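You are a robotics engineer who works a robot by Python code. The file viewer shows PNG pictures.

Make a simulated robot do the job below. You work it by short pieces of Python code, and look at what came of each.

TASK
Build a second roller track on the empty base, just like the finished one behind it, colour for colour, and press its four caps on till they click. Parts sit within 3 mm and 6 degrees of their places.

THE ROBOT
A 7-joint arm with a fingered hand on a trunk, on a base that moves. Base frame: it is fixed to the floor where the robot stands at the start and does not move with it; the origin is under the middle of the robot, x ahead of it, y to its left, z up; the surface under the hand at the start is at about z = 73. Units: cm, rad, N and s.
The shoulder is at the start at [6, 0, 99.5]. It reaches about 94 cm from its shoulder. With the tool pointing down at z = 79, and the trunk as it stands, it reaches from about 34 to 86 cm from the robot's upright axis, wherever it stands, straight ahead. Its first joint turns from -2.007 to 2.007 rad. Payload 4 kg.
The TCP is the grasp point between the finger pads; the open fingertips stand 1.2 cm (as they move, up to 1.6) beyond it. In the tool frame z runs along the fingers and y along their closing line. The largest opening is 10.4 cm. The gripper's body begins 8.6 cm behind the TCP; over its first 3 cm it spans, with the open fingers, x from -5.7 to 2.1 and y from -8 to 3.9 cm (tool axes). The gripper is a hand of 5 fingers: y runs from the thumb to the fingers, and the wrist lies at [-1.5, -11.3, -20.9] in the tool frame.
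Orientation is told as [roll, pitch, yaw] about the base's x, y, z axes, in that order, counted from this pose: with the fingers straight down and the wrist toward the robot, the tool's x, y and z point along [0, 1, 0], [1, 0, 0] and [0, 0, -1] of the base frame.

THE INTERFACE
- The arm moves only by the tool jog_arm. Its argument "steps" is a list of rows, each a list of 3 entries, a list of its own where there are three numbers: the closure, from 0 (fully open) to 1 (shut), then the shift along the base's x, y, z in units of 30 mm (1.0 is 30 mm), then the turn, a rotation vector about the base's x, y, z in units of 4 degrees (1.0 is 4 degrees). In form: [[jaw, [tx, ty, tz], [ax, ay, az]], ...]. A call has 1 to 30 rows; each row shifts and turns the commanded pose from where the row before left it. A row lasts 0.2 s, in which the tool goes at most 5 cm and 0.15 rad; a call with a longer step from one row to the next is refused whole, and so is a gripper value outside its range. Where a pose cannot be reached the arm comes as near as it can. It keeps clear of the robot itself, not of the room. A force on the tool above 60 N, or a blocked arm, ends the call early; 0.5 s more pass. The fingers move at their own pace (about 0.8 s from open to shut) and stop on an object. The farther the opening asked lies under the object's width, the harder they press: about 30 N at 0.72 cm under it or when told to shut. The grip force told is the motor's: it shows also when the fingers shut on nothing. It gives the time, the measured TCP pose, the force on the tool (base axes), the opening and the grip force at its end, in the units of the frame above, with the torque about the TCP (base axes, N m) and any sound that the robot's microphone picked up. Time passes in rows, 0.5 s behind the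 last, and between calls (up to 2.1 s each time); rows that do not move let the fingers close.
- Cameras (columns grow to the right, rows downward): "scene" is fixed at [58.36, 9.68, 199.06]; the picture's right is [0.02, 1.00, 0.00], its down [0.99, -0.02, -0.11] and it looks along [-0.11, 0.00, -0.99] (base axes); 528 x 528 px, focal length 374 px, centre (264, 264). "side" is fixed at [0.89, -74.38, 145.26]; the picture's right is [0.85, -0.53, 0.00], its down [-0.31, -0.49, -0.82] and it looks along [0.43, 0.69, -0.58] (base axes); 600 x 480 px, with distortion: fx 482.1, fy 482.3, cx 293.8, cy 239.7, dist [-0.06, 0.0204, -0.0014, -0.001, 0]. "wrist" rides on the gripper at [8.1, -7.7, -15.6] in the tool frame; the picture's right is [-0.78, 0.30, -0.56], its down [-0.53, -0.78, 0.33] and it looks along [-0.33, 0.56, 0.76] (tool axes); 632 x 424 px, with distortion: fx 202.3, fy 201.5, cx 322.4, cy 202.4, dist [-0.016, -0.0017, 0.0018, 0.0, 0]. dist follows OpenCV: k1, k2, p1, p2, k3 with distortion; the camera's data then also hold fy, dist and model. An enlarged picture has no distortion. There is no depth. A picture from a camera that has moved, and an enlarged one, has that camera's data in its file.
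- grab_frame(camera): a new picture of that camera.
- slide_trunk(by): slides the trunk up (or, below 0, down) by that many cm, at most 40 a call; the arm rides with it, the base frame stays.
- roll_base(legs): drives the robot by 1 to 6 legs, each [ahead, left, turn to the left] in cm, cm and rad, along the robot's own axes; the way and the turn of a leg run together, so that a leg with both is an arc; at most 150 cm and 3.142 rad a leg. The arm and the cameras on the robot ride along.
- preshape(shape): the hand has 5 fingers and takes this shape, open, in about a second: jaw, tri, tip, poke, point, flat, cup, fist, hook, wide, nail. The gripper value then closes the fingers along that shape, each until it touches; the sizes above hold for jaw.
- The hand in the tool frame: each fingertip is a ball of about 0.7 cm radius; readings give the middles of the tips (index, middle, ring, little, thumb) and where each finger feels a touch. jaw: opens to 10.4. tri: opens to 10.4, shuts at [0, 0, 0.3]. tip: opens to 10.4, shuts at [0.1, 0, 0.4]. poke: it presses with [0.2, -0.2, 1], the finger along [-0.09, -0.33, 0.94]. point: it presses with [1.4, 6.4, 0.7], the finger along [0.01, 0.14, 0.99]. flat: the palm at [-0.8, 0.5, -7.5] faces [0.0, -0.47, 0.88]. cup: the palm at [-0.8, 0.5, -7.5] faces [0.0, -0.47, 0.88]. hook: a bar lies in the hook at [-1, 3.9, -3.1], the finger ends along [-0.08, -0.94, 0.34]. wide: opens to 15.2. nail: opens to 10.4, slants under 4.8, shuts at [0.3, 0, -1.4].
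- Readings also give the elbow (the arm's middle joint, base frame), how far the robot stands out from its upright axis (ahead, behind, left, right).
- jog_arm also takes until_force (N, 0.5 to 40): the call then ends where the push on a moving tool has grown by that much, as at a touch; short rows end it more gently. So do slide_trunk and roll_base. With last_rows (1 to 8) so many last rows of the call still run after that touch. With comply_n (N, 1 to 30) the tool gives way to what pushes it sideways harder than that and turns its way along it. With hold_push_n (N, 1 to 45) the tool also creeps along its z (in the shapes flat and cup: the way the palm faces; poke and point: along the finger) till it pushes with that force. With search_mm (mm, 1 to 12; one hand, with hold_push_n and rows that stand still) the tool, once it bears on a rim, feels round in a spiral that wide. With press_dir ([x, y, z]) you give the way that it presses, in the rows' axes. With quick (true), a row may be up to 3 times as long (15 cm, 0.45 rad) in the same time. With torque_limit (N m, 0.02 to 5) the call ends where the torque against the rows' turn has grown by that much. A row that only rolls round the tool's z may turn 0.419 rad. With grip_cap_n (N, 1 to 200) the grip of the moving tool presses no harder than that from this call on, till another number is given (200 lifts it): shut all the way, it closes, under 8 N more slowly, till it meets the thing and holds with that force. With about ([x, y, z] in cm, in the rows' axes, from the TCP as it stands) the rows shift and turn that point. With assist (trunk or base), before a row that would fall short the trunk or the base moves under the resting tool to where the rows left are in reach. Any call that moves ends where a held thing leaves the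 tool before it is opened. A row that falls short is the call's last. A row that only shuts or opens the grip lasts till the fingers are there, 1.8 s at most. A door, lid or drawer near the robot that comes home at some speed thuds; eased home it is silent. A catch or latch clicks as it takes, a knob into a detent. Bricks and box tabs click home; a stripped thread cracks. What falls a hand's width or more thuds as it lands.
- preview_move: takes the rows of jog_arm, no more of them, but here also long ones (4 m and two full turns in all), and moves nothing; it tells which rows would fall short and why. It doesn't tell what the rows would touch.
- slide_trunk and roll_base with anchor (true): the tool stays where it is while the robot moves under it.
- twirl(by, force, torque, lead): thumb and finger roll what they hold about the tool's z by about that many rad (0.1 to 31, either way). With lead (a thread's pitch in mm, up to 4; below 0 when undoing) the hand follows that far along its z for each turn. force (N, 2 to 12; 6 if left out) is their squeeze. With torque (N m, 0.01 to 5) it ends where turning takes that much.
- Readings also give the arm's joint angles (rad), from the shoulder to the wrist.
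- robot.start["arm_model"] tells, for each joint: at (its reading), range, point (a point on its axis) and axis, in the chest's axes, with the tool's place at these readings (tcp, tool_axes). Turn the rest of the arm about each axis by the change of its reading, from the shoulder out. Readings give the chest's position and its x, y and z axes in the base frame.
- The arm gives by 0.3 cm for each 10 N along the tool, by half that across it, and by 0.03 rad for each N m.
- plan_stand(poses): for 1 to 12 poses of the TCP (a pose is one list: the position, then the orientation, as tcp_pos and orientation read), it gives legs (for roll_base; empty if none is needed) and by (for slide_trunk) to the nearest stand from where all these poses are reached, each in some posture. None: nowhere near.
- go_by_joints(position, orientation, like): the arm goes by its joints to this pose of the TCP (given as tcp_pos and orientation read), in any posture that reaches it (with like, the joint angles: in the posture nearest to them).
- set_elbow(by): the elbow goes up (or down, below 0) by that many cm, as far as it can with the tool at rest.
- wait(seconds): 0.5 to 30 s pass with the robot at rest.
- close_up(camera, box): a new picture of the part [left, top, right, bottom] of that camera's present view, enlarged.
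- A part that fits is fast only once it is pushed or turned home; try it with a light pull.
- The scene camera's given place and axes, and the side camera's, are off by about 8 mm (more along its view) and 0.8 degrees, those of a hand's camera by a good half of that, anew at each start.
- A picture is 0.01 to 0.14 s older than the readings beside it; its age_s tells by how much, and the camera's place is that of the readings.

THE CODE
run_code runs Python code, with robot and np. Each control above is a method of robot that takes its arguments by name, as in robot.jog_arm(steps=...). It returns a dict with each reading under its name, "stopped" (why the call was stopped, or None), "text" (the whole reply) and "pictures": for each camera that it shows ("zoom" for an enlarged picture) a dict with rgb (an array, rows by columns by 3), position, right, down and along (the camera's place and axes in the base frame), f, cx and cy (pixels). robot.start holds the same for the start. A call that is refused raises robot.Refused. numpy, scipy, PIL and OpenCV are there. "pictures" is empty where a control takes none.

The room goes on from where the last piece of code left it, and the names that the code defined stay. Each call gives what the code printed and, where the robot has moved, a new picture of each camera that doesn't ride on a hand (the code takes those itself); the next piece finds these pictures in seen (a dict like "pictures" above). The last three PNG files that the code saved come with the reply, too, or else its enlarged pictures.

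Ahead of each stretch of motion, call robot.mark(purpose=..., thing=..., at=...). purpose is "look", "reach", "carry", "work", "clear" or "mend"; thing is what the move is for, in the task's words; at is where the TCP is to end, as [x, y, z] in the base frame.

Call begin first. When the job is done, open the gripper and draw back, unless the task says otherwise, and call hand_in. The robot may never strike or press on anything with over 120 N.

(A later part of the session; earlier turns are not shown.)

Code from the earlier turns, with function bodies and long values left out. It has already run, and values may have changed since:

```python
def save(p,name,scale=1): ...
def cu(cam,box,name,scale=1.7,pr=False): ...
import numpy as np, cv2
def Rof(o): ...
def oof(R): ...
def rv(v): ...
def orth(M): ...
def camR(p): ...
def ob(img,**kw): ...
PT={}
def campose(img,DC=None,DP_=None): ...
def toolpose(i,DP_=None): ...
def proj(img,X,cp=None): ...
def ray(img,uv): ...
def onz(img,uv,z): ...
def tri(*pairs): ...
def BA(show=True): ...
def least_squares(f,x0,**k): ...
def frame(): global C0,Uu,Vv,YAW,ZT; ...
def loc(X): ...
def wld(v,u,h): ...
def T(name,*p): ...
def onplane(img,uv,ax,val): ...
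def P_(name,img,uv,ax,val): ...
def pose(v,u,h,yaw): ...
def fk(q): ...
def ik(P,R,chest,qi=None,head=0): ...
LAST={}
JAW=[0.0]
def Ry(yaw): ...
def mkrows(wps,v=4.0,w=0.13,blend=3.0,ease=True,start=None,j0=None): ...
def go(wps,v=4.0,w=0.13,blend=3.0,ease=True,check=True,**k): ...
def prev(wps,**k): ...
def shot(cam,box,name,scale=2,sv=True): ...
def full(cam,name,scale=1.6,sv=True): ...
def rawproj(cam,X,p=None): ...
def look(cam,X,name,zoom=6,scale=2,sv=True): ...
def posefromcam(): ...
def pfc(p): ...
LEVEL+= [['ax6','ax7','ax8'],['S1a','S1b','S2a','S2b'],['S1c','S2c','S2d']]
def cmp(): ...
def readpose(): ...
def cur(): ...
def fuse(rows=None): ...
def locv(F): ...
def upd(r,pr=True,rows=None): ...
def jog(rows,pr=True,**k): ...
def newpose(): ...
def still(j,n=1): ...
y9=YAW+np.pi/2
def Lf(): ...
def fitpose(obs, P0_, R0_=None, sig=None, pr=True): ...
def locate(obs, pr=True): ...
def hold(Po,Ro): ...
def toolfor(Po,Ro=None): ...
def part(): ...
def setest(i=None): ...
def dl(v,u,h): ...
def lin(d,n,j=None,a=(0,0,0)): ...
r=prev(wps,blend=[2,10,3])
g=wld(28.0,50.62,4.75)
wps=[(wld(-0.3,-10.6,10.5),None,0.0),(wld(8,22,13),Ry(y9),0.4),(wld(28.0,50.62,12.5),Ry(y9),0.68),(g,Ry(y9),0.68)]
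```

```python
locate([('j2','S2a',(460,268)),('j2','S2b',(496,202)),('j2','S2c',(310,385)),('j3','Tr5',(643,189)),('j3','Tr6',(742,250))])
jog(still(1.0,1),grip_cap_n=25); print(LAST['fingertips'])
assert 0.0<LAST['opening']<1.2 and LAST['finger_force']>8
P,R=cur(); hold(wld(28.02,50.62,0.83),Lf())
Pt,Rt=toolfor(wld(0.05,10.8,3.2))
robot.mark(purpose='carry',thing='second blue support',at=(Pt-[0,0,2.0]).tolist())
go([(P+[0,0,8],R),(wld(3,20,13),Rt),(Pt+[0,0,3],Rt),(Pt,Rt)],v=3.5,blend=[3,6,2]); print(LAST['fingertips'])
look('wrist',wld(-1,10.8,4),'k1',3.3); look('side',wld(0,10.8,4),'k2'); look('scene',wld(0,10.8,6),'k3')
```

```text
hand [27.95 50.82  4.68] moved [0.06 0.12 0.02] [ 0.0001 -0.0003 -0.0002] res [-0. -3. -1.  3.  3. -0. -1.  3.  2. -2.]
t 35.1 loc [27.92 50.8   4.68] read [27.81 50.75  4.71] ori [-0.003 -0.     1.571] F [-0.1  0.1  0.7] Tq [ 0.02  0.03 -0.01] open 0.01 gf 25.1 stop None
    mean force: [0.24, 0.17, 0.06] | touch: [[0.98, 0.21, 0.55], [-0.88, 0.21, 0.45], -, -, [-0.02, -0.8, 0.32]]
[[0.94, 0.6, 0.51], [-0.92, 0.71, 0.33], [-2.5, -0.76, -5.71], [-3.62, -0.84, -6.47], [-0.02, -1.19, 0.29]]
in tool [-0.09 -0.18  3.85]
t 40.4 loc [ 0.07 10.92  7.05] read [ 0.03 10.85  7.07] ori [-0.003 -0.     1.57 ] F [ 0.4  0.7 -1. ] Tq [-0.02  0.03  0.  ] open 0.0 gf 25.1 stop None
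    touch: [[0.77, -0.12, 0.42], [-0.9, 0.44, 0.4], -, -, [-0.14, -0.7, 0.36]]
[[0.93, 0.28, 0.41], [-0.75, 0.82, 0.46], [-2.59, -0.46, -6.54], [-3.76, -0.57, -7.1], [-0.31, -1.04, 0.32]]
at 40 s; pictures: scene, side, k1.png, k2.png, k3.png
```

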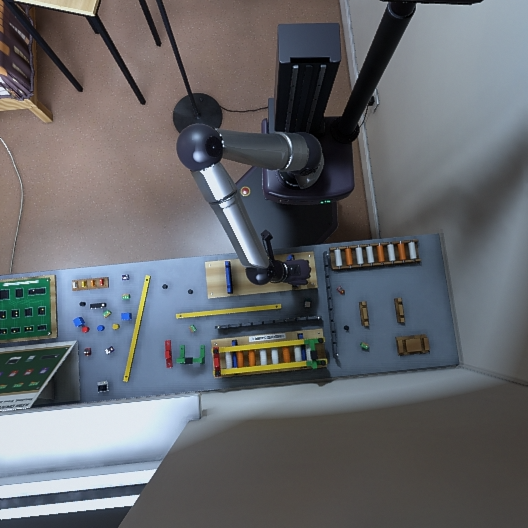

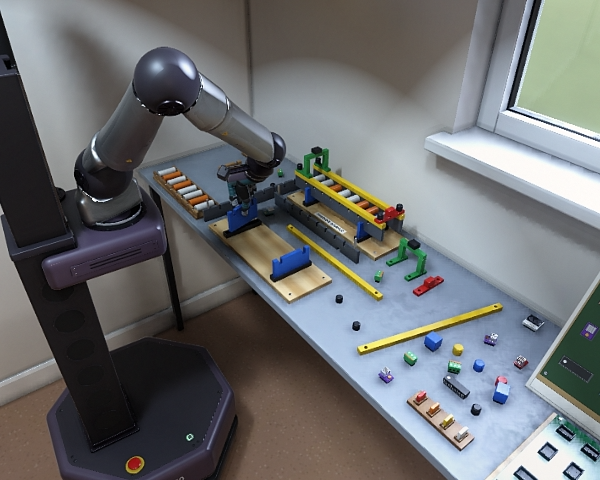

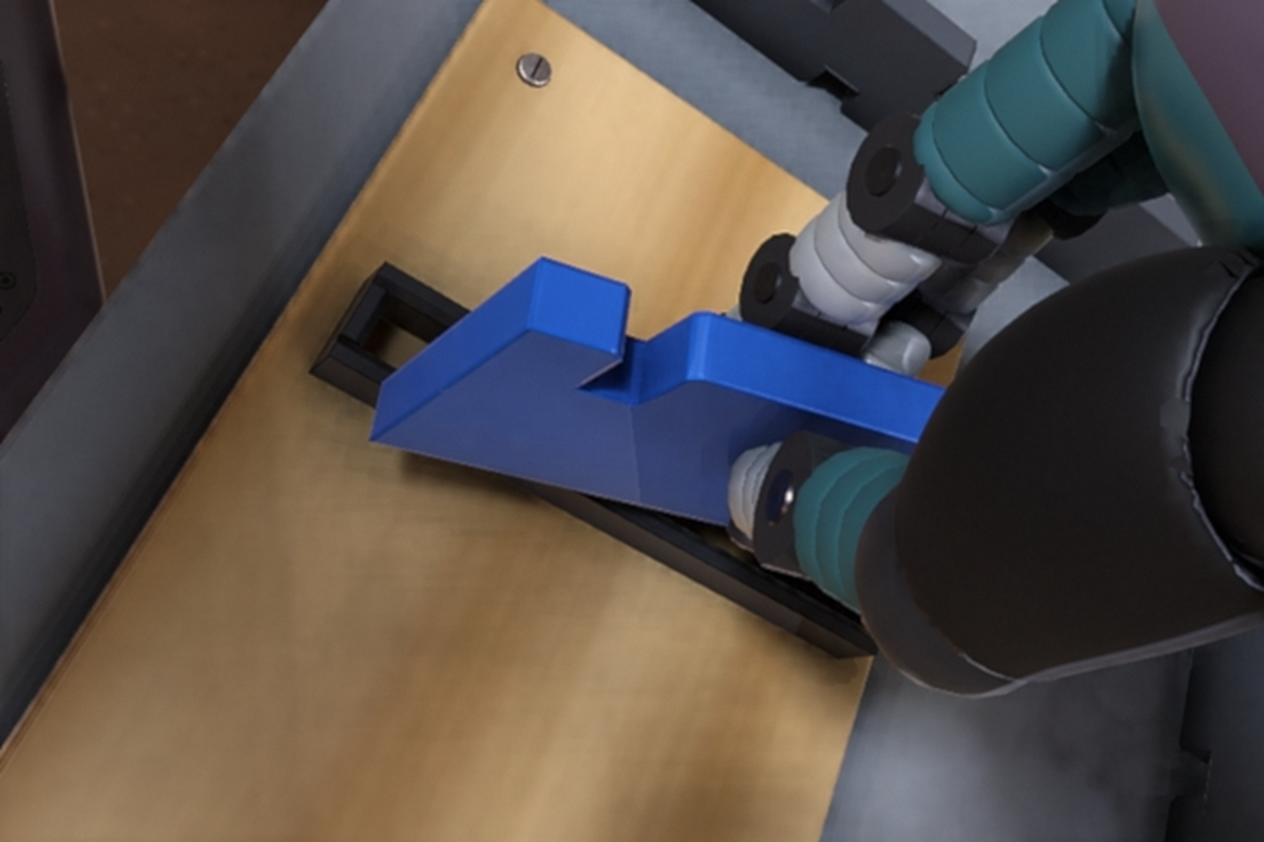

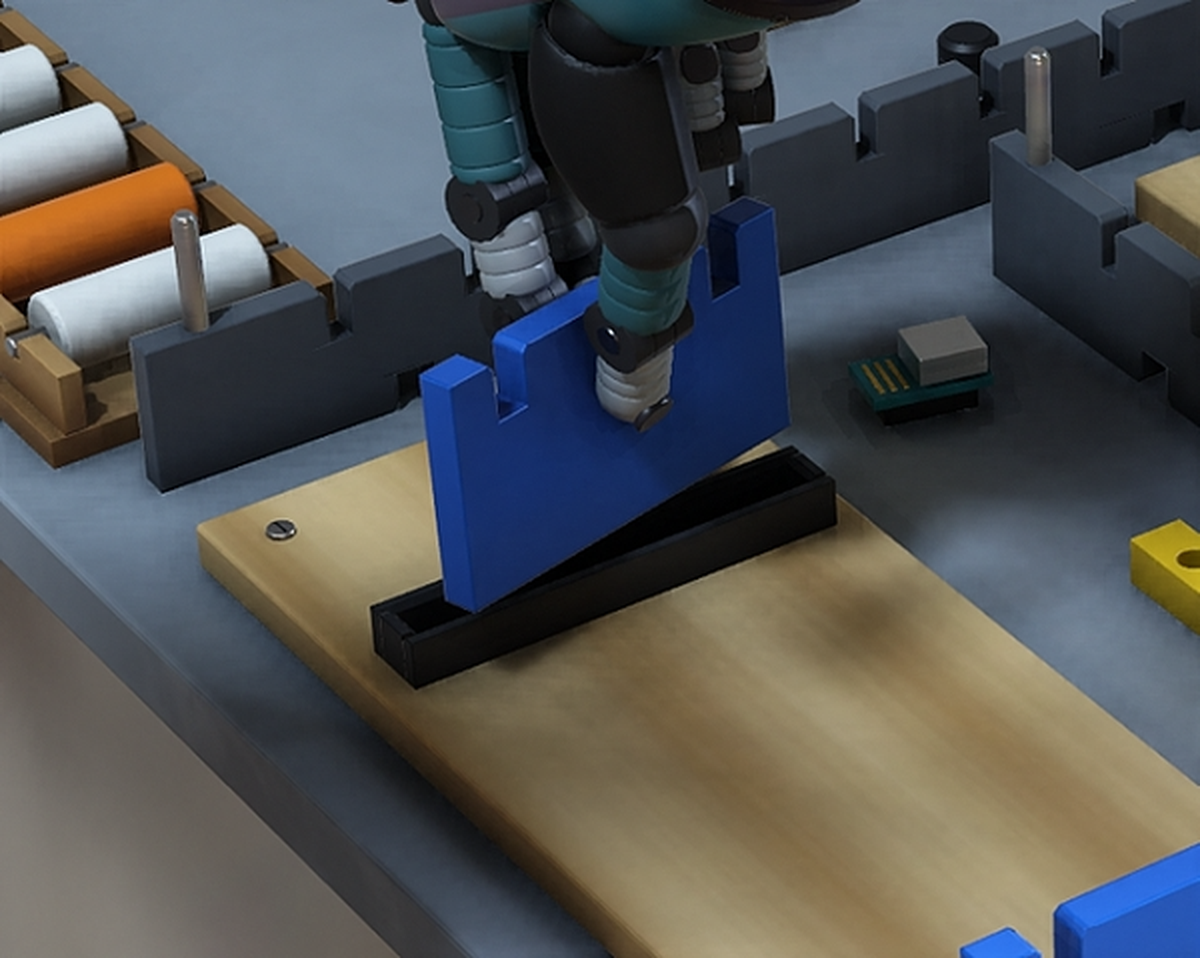

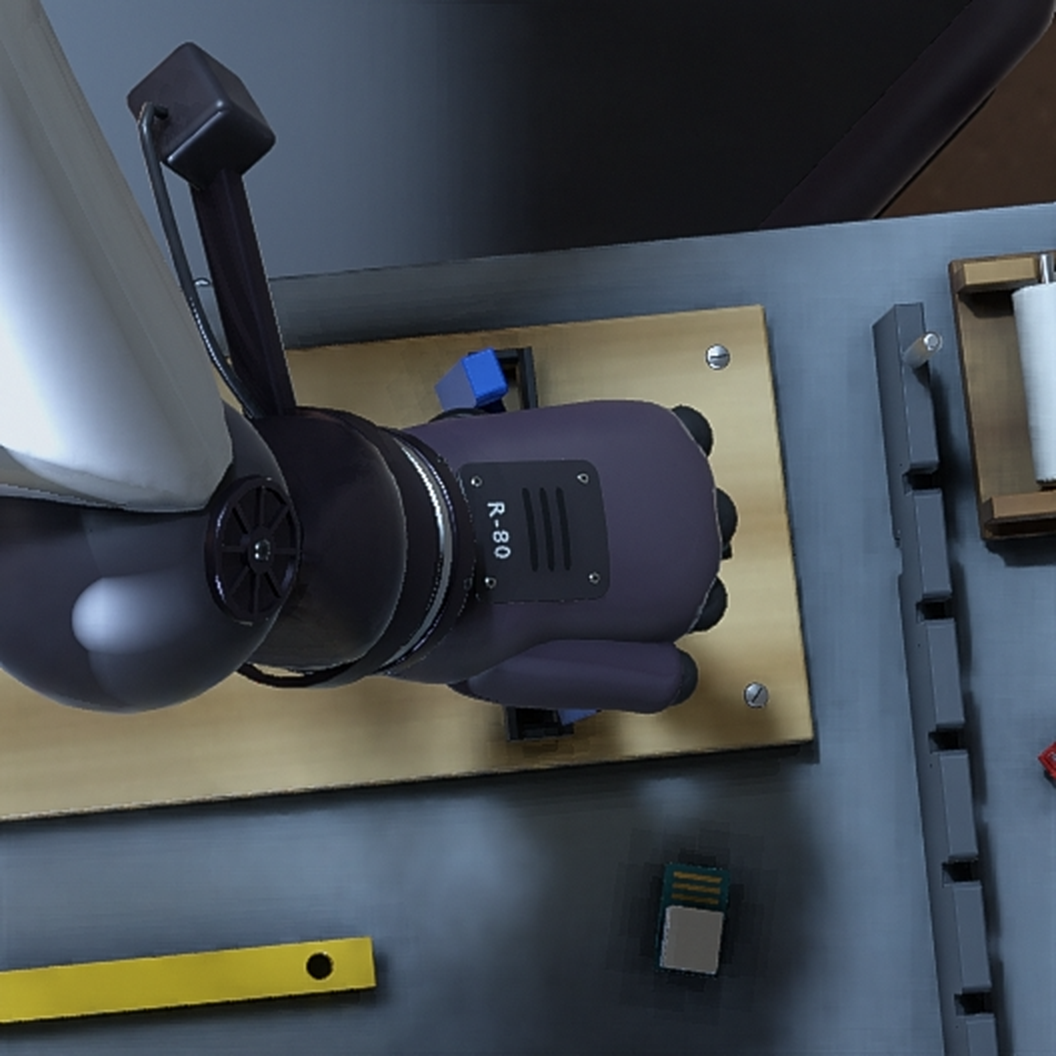

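```python
ob('k1',b_nl=(534,69,2),kLa=(309,371,3),kLb=(838,659,3))
ob('k2',kLa=(416,689,2),kLb=(836,523,2),b_nl=(280,529))
ob('k3',T1=(490,582),T2=(476,482),T3=(594,577),T4=(583,478),b_nl=(717,356),b_fl=(756,694))
LEVEL[-1]+=['kLa','kLb']
sd=BA(False); frame(); print(C0,YAW); setest()
for n in ['kRa','kRb','kLa','kLb']: print(n,loc(PT[n]).round(2))
Po,Ro=fitpose([('k1',(-5,-.45,5.4),(529,329)),('k1',(-5,.45,5.4),(540,257)),('k1',(-5,-.45,0),(369,440)),('k1',(-5,.45,0),(383,383)),
 ('k2',(-5,-.45,5.4),(453,390)),('k2',(-5,.45,5.4),(420,374)),('k2',(-5,-.45,0),(475,613)),('k2',(-5,.45,0),(444,598)),('k2',(5,-.45,5.4),(774,209)),('k2',(5,.45,5.4),(743,196)),('k2',(5,-.45,0),(790,424)),
 ('k3',(-5,-.45,5.4),(464,357)),('k3',(-5,.45,5.4),(492,347))],wld(0,10.8,3.1))
hold(Po,Ro)
```

```text
rms 0.4406648757344169
  out g4 Ft2 [ 7.9 10. ]
scene [ 0.3415 -0.2689 -0.2359  0.0118  0.0068  0.0047]
side [ 0.1721 -0.1403 -0.9695 -0.0014  0.0069  0.0002]
wrist [ 0.3515  0.4421  0.2098 -0.0033  0.0009 -0.0042]
[46.25804145 10.11875607 72.93908148] 0.07490484155092576
hand [ 0.08 10.99  7.05] vs est [0.03 0.06 0.  ] [ 0.0015 -0.0013  0.0002]
kRa [ -5.42 -11.67   1.18]
kRb [  5.5  -11.65   1.18]
kLa [-5.41  9.93  1.18]
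kLb [5.45 9.95 1.18]
part at [ 0.27 10.49  3.31] tilt deg (about v,u,z) [-3.71  1.14 15.24] sd [0.02 0.04 0.04] [0.31 0.21 0.27]
  res [-0. -1.  1. -0.  0.  1.  0. -2. -2. -1. -0.  3.  0. -2.  1.  1. -0. -0.  0.  2. -0. -0. -4.  2. -1.  0.]
in tool [-0.17 -0.5   3.75]
at 40 s; pictures: none, as the robot has not moved
```

```python
Pt,Rt=toolfor(wld(0.03,10.82,2.75))
go([(Pt,Rt)],v=1,w=0.1); print(LAST['fingertips'])
look('wrist',wld(-1,10.8,4),'k4',3.3); look('side',wld(0,10.8,4),'k5'); look('scene',wld(0,10.8,6),'k6')
```

```text
t 42.1 loc [-0.11 11.09  6.51] read [-0.04 11.1   6.51] ori [-0.011 -0.069  1.305] F [ 0.3 -0.2 -0.5] Tq [-0.06 -0.04  0.02] open 0.0 gf 25.1 stop None
    touch: [[0.89, 0.21, 0.45], [-0.72, 0.1, 0.27], -, -, [0.16, -0.78, 0.3]]
[[0.93, 0.59, 0.47], [-0.67, 0.53, 0.28], [-2.59, -0.46, -6.54], [-3.76, -0.57, -7.1], [0.21, -1.12, 0.28]]
at 42 s; pictures: scene, side, k4.png, k5.png, k6.png
```

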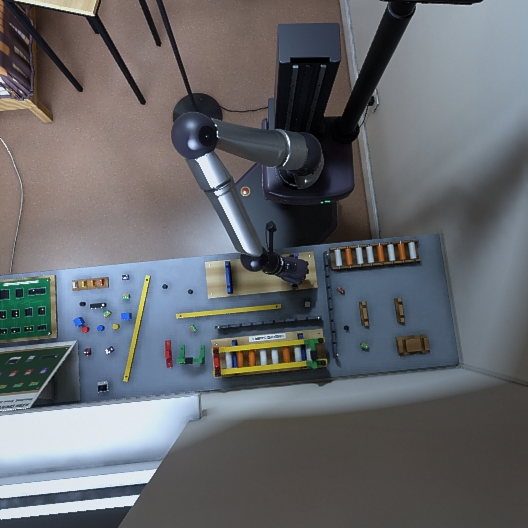

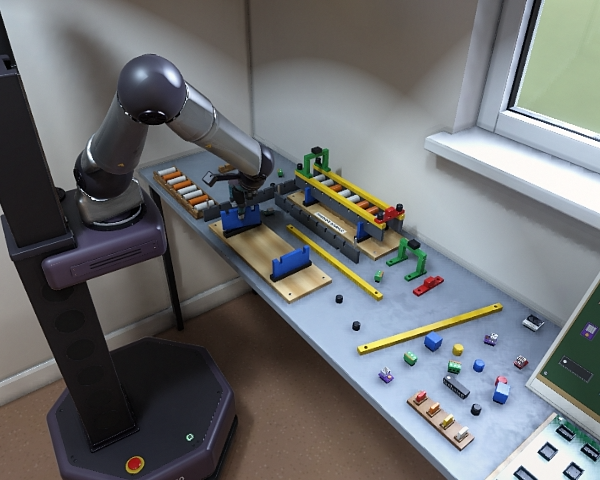

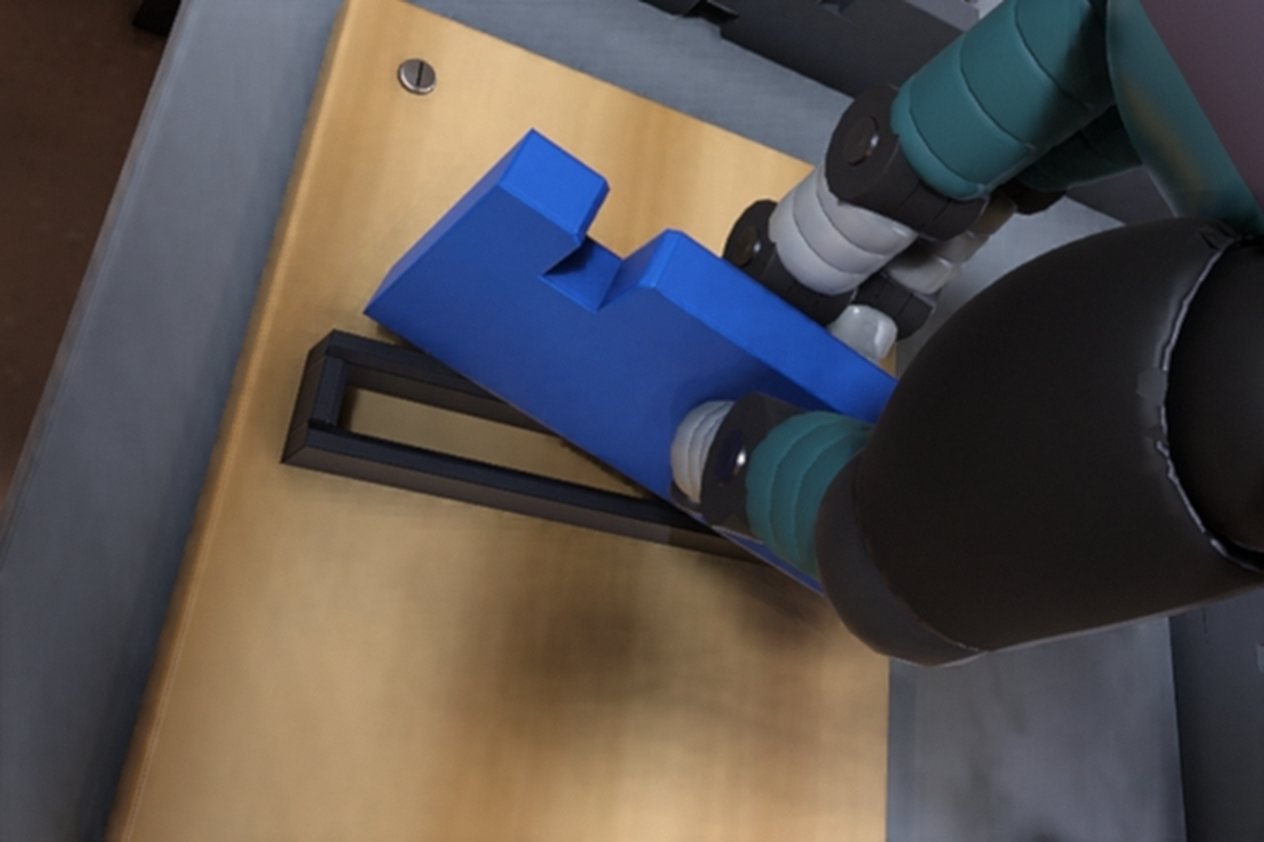

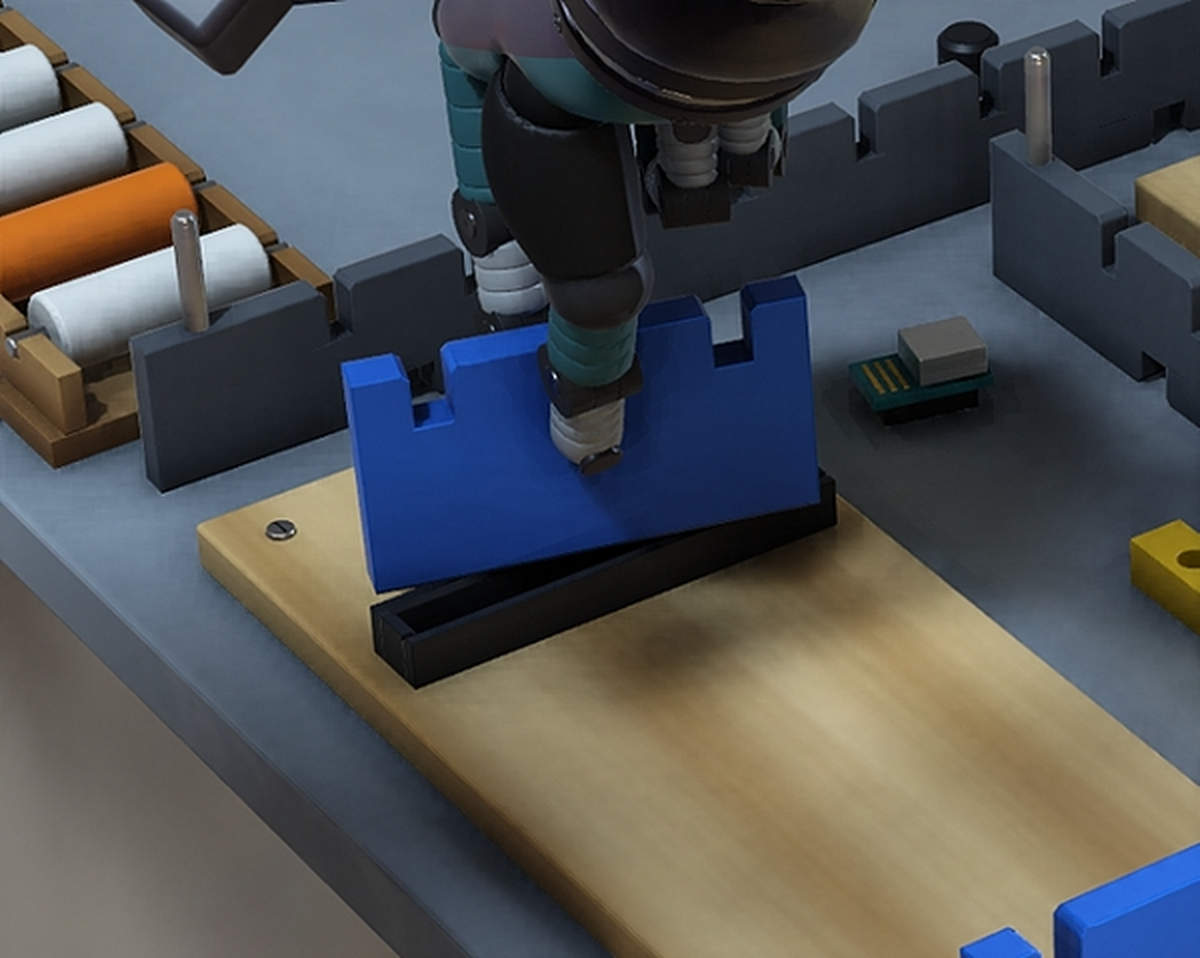

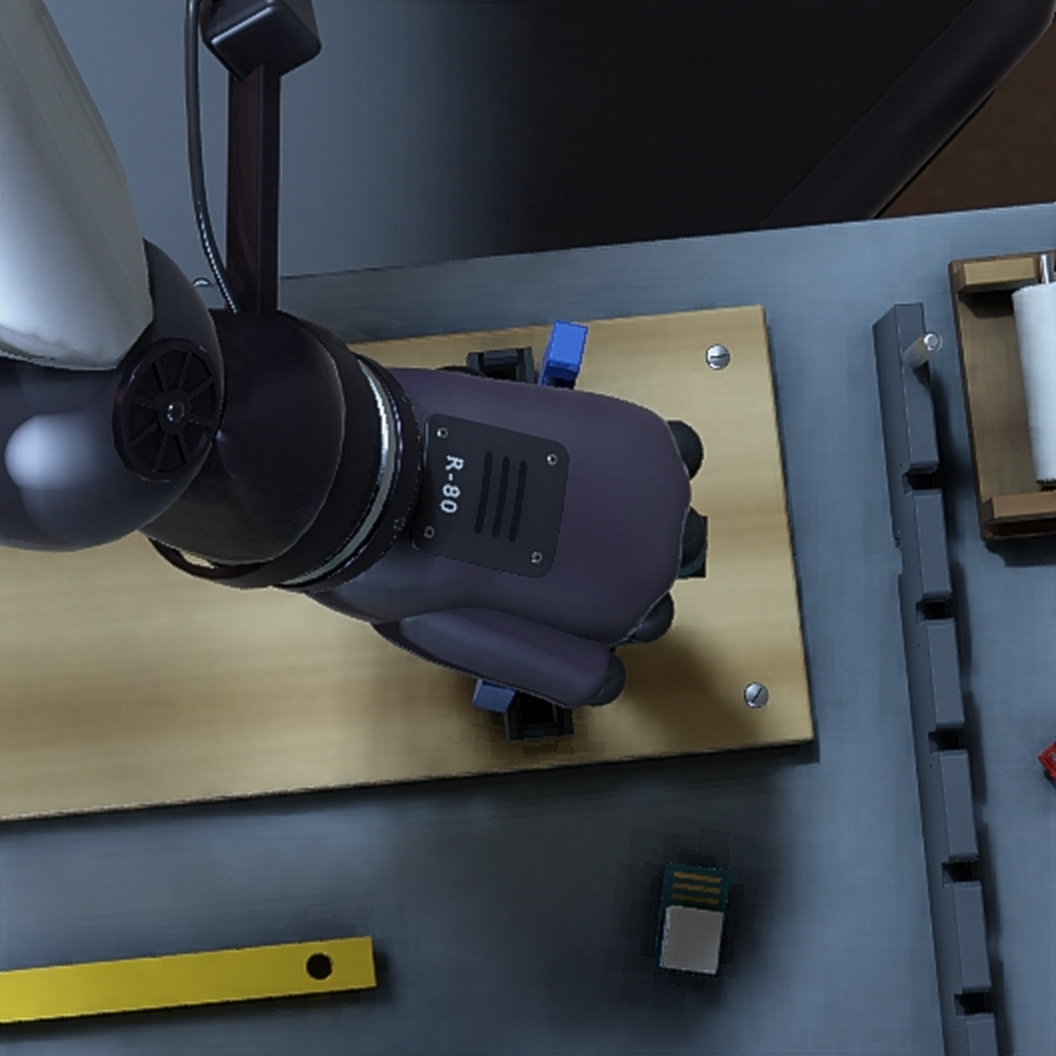

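```python
ims=[]
def wz():
    p=robot.close_up(camera='wrist',box=[230,170,380,270])['pictures']['zoom']; return p['rgb']
ims.append(wz())
for k in range(3):
    r=upd(robot.wait(seconds=0.5),rows=[]); print(r['fingertips']); ims.append(wz())
save(np.vstack([np.hstack(ims[:2]),np.hstack(ims[2:])]),'m1.png')
```

```text
t 42.6 loc [-0.1  11.07  6.52] read [-0.01 11.11  6.53] ori [-0.011 -0.068  1.306] F [-0.2 -0.1 -1.1] Tq [ 0.02 -0.01  0.  ] open 0.0 gf 25.2 stop None
    mean force: [0.19, -0.27, -0.07] | touch: [[0.9, 0.23, 0.46], [-0.81, 0.08, 0.38], -, -, [0.05, -0.82, 0.29]]
[[0.93, 0.59, 0.47], [-0.83, 0.46, 0.23], [-2.59, -0.46, -6.54], [-3.76, -0.57, -7.1], [0.21, -1.12, 0.28]]
t 43.1 loc [-0.08 11.06  6.52] read [-0.01 11.1   6.53] ori [-0.011 -0.068  1.306] F [ 0.6 -0.4 -0.1] Tq [0.02 0.01 0.  ] open 0.0 gf 25.2 stop None
    mean force: [0.05, -0.05, -0.75] | touch: [[0.84, 0.28, 0.52], [-0.89, 0.13, 0.3], -, -, [0.05, -0.77, 0.3]]
[[0.93, 0.59, 0.47], [-0.83, 0.46, 0.23], [-2.59, -0.46, -6.54], [-3.76, -0.57, -7.1], [0.21, -1.12, 0.28]]
t 43.6 loc [-0.08 11.06  6.52] read [-0.01 11.1   6.53] ori [-0.011 -0.068  1.306] F [ 0.  -1.  -0.9] Tq [ 0.03 -0.02  0.  ] open 0.0 gf 25.3 stop None
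    mean force: [0.06, -0.35, -0.32] | touch: [[0.9, 0.2, 0.53], [-0.76, 0.18, 0.37], -, -, [0.07, -0.76, 0.29]]
[[0.93, 0.59, 0.47], [-0.81, 0.54, 0.32], [-2.59, -0.46, -6.54], [-3.76, -0.57, -7.1], [0.05, -1.18, 0.28]]
at 44 s; pictures: scene, side, m1.png
```

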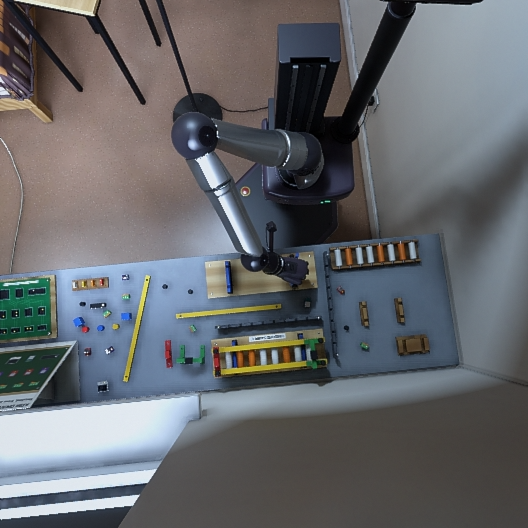

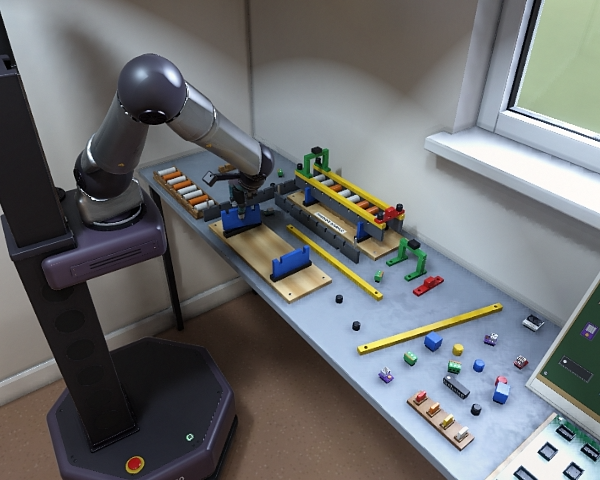

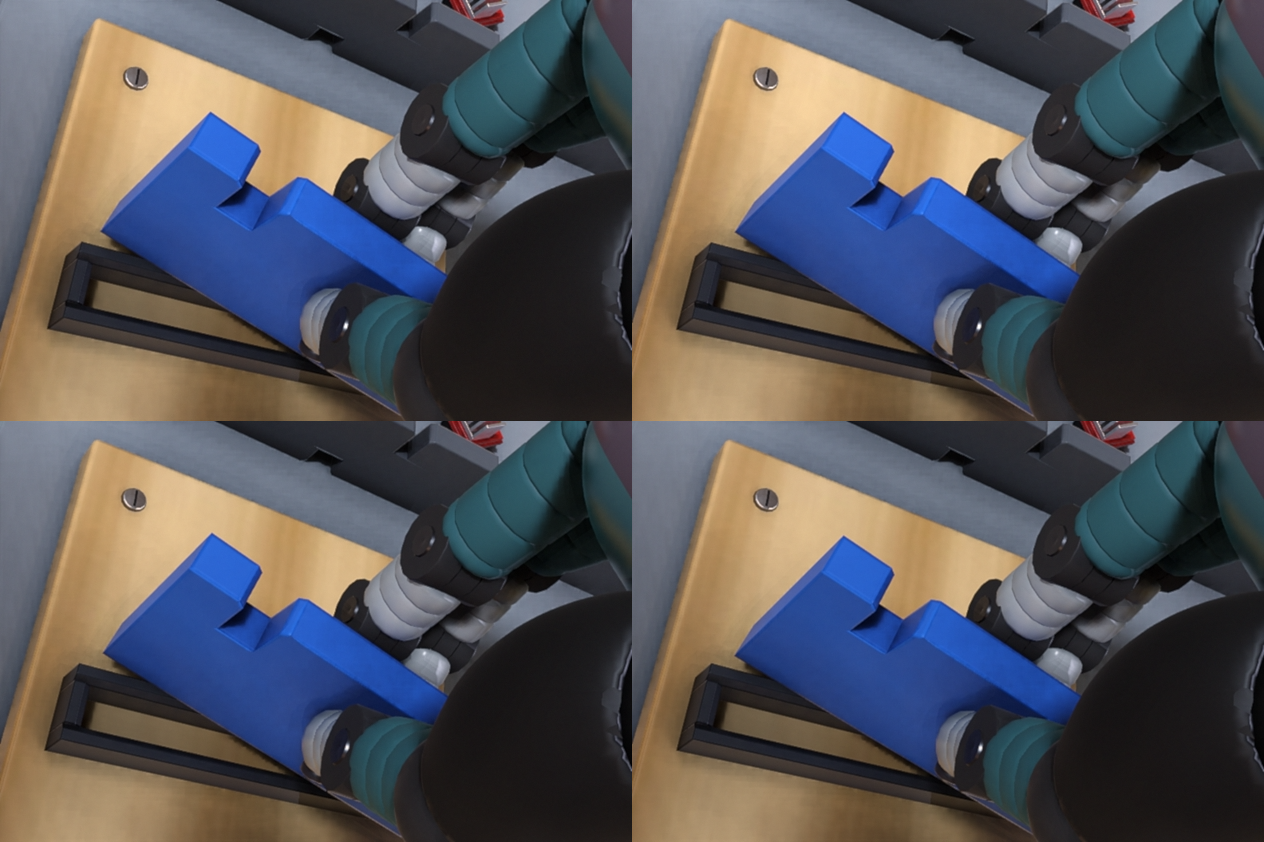

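```python
look('wrist',wld(-1,10.8,4),'k4b',3.3); look('side',wld(0,10.8,4),'k5b')
```

```text
at 44 s; pictures: k4b.png, k5b.png
```

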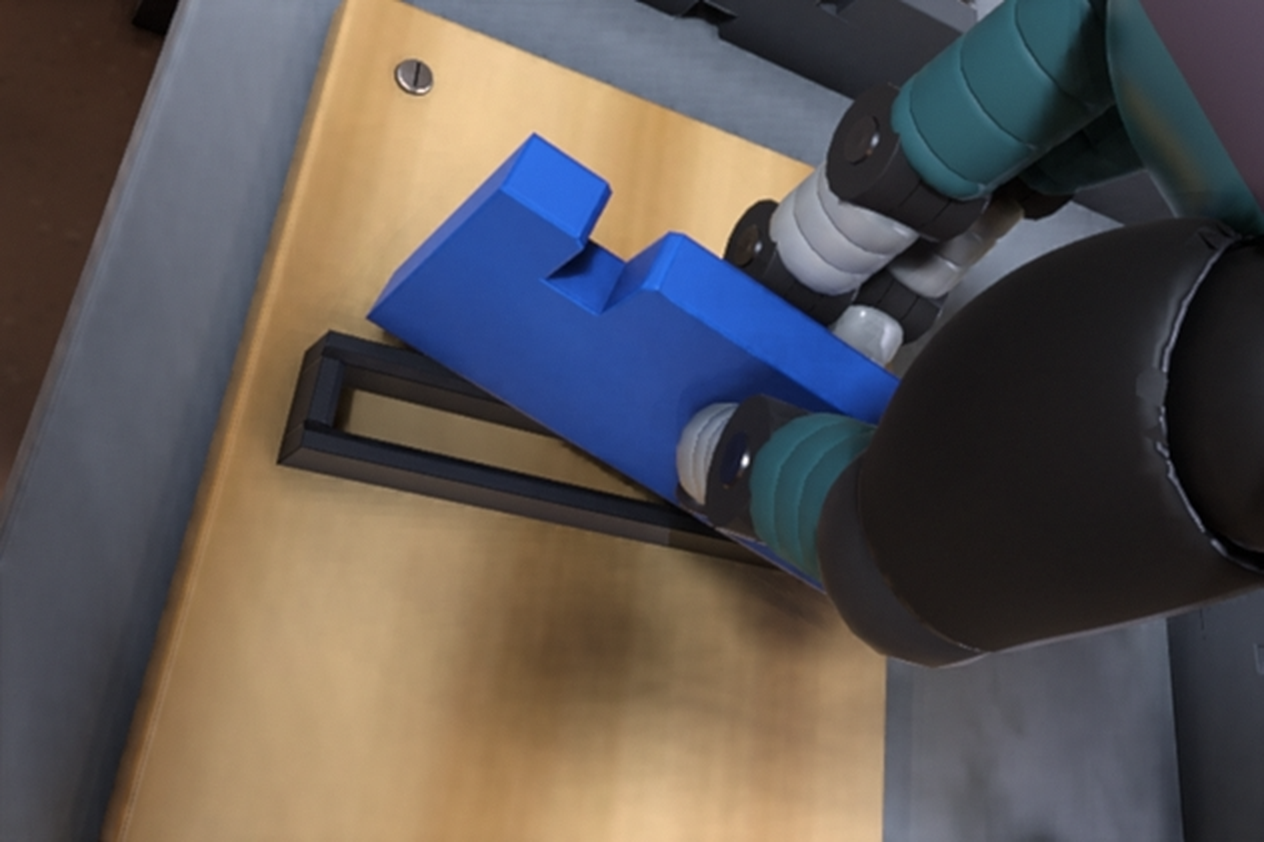

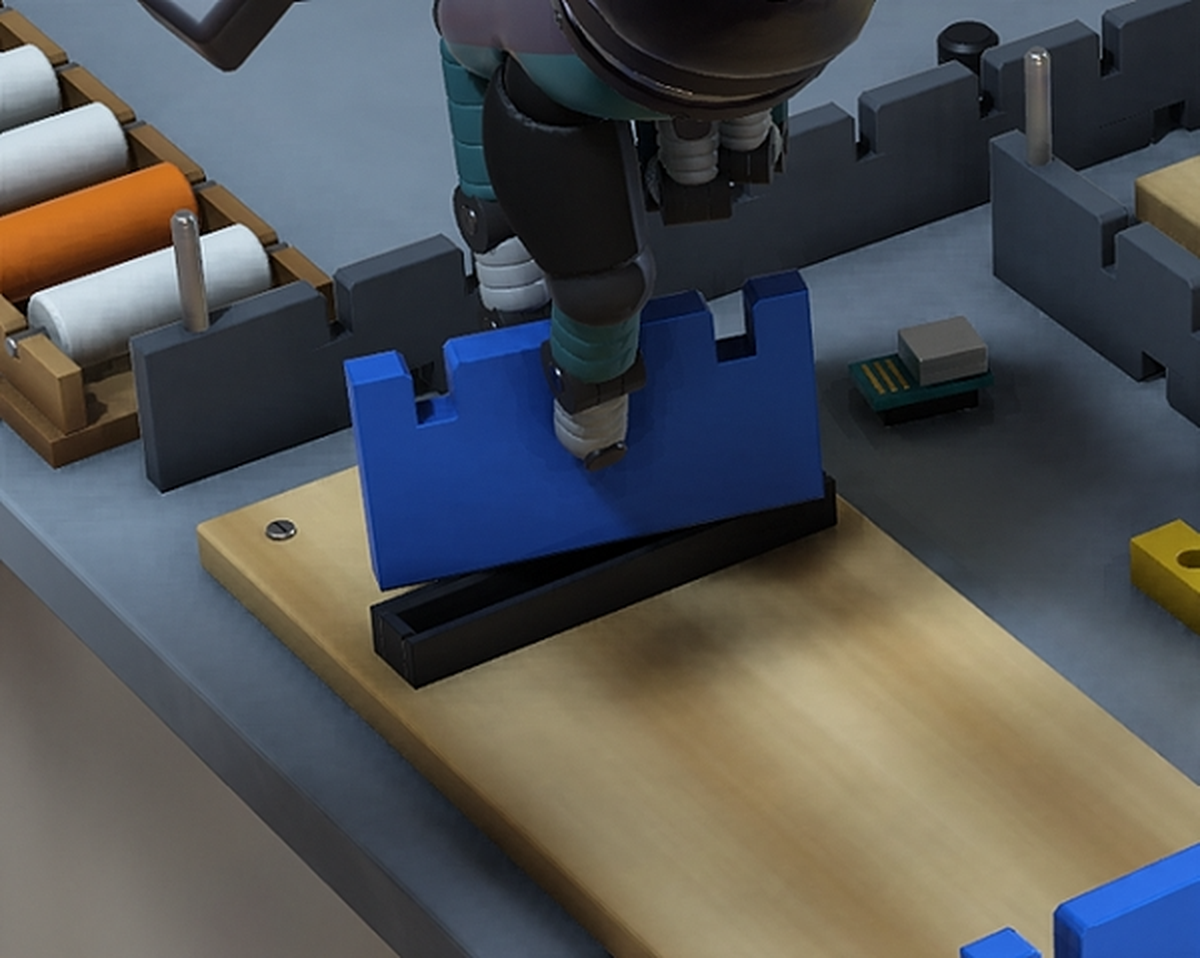

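```python
locate([('k4b','b_nl',(413,76)),('k4b','kLa',(276,463))])
Po,Ro=fitpose([('k4b',(-5,-.45,5.4),(501,189)),('k4b',(-5,.45,5.4),(534,133)),('k4b',(-5,-.45,0),(366,318)),('k4b',(-5,.45,0),(394,272)),
 ('k5b',(-5,-.45,5.4),(355,384)),('k5b',(-5,.45,5.4),(344,360)),('k5b',(-5,-.45,0),(382,590)),('k5b',(5,-.45,5.4),(807,289)),('k5b',(5,.45,5.4),(797,269)),('k5b',(5,-.45,0),(825,496))],wld(0,10.8,2.8))
hold(Po,Ro)
Pt,Rt=toolfor(wld(0.03,10.82,2.7))
go([(Pt,Rt)],v=1,w=0.08); print(LAST['fingertips'])
look('wrist',wld(-1,10.8,4),'k7',3.3); look('side',wld(0,10.8,4),'k8'); look('scene',wld(0,10.8,6),'k9')
```

```text
hand [-0.16 11.12  6.51] moved [-0.09  0.06 -0.01] [ 0.0001  0.0001 -0.0002] res [-0.  1. -1. -1.]
part at [-0.04 10.94  2.61] tilt deg (about v,u,z) [  0.89  -1.94 -16.87] sd [0.03 0.07 0.06] [0.4  0.27 0.53]
  res [ 0. -1. -1. -0. -1.  0. -0. -1. -0. -0.  1.  1.  0.  0.  3.  1.  1. -1. -0. -1.]
in tool [-0.12 -0.4   3.88]
t 45.5 loc [-0.06 10.99  6.62] read [-0.19 10.89  6.74] ori [ 0.021 -0.047  1.594] F [-0.3 -0.7 -0.6] Tq [-0.02  0.    0.03] open 0.0 gf 25.0 stop None
    touch: [[0.85, 0.04, 0.37], [-0.59, 0.29, 0.4], -, -, [0.04, -0.65, 0.22]]
[[0.92, 0.57, 0.48], [-0.58, 0.67, 0.38], [-2.59, -0.46, -6.54], [-3.76, -0.57, -7.1], [-0.03, -1.23, 0.3]]
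at 46 s; pictures: scene, side, k7.png, k8.png, k9.png
```

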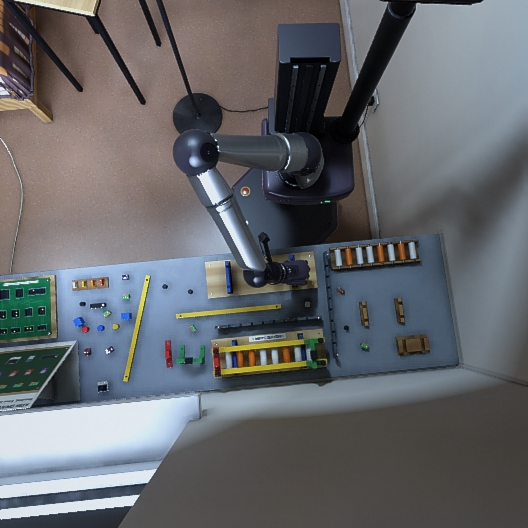

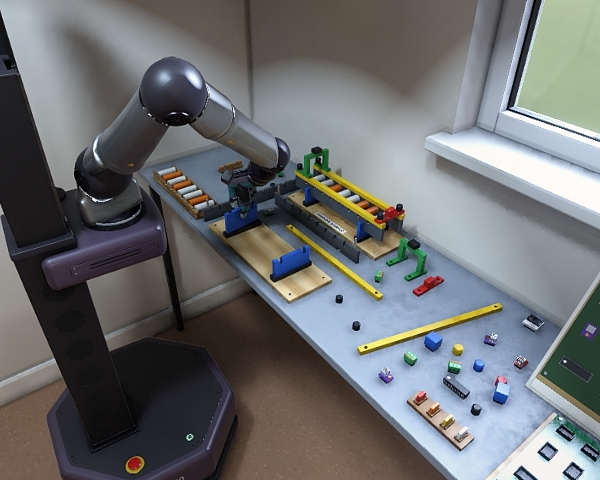

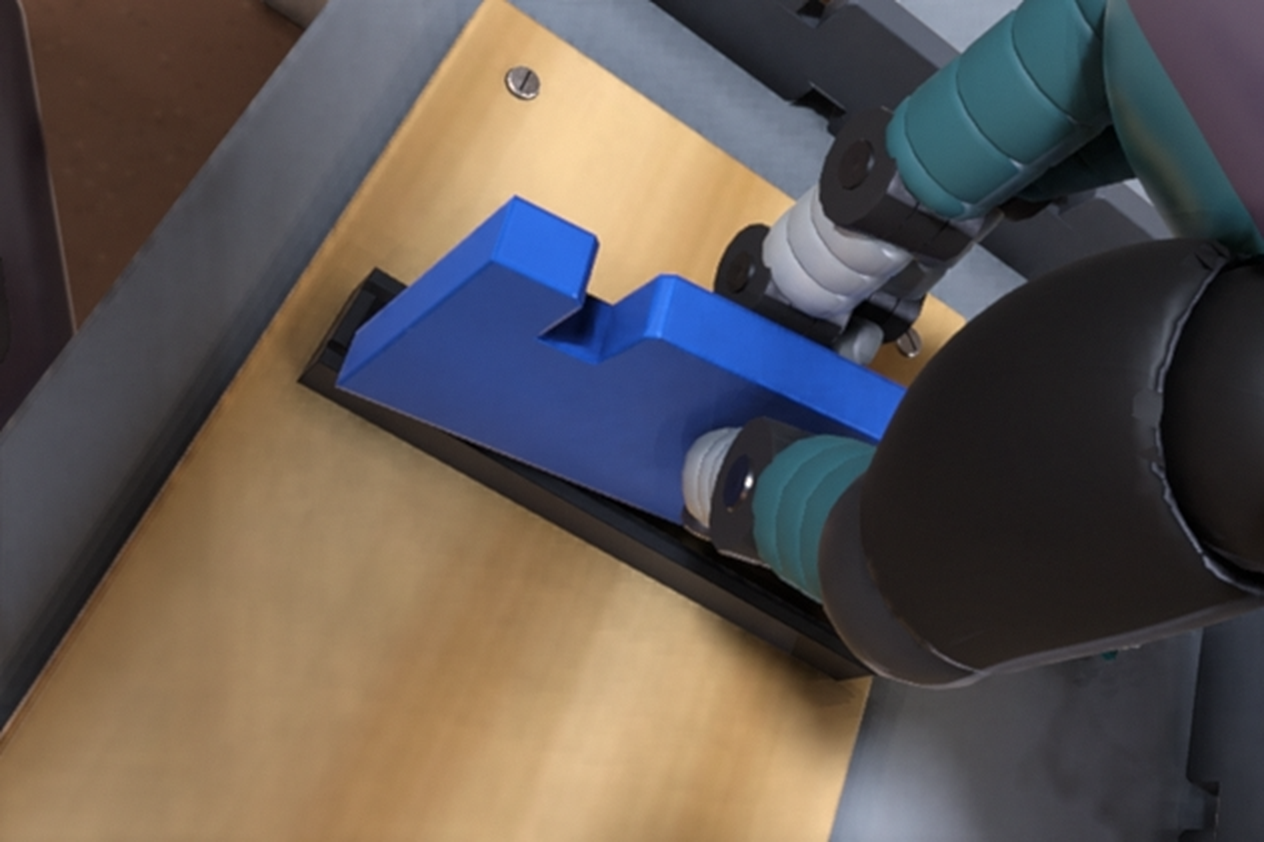

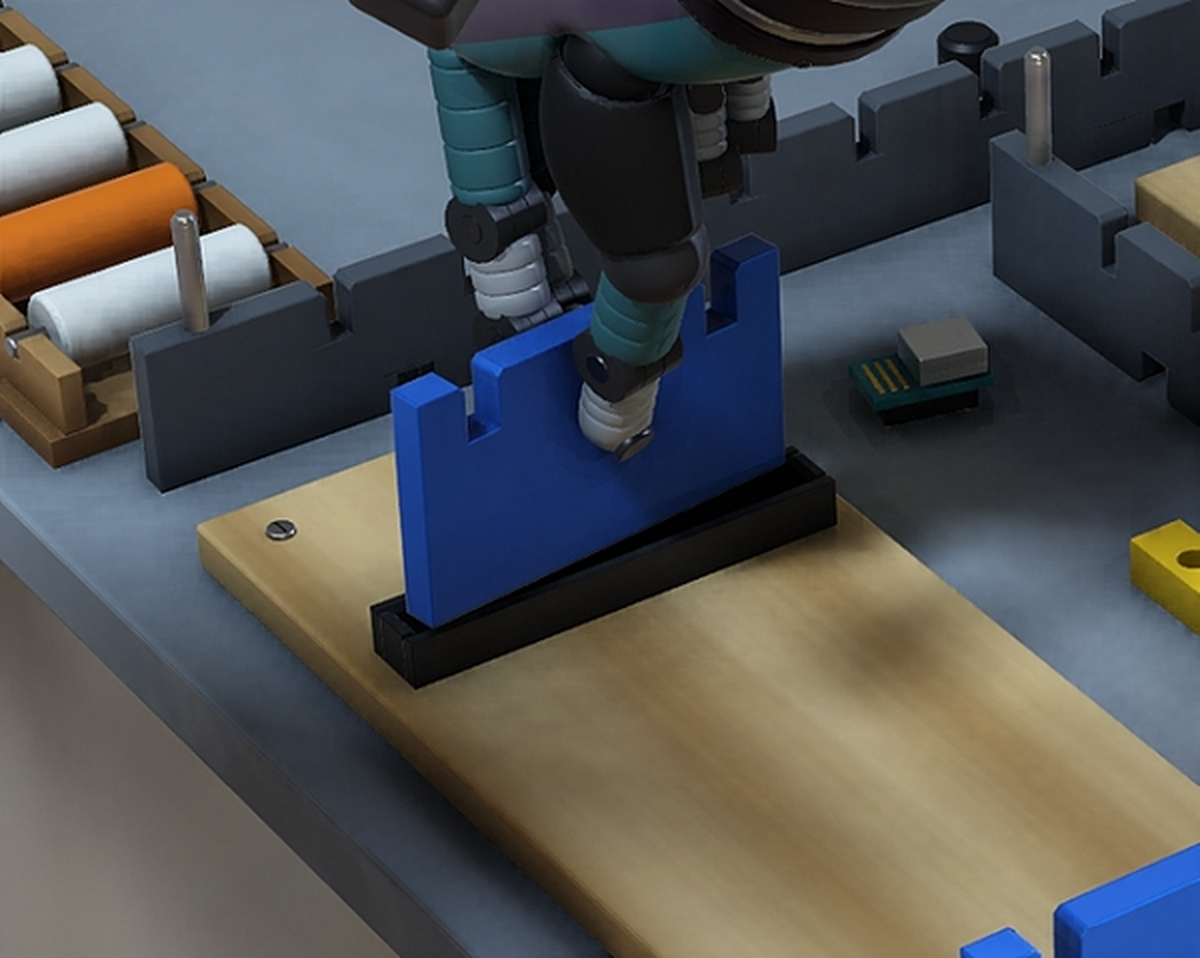

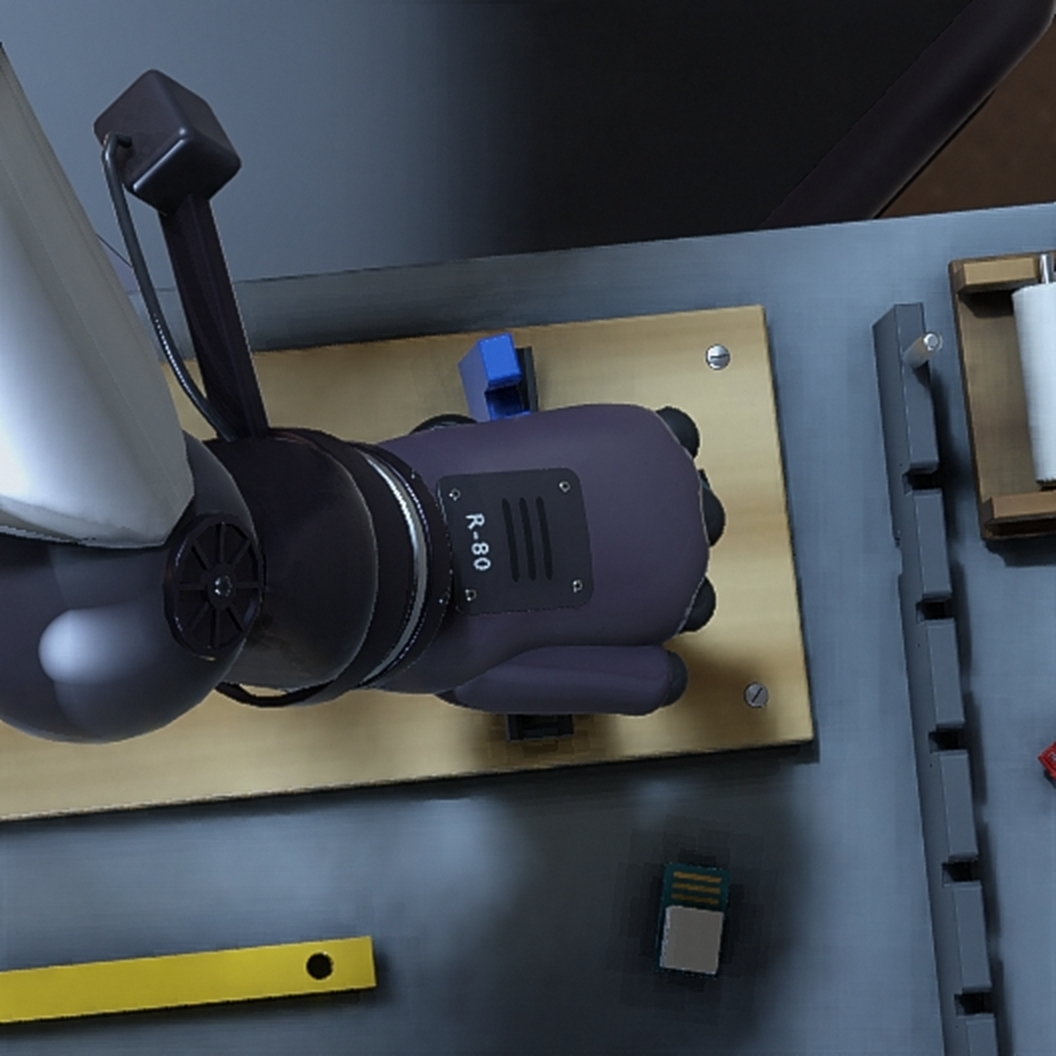

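```python
jog(still(1.0,4),grip_cap_n=10); print(LAST['fingertips'])
look('wrist',wld(-1,10.8,4),'k7b',3.3); look('side',wld(0,10.8,4),'k8b'); look('scene',wld(0,10.8,6),'k9b')
```

```text
t 46.8 loc [-0.09 10.96  6.63] read [-0.18 10.89  6.75] ori [ 0.021 -0.047  1.593] F [0.5 0.3 0. ] Tq [ 0.03  0.02 -0.01] open 0.0 gf 10.1 stop None
    mean force: [0.05, -0.08, -0.31] | touch: [[0.93, 0.08, 0.48], [-0.94, 0.27, 0.27], -, -, [0.1, -0.74, 0.43]]
[[0.9, 0.62, 0.52], [-0.92, 0.69, 0.41], [-2.59, -0.46, -6.54], [-3.76, -0.57, -7.1], [0.09, -1.26, 0.3]]
at 47 s; pictures: scene, side, k7b.png, k8b.png, k9b.png
```

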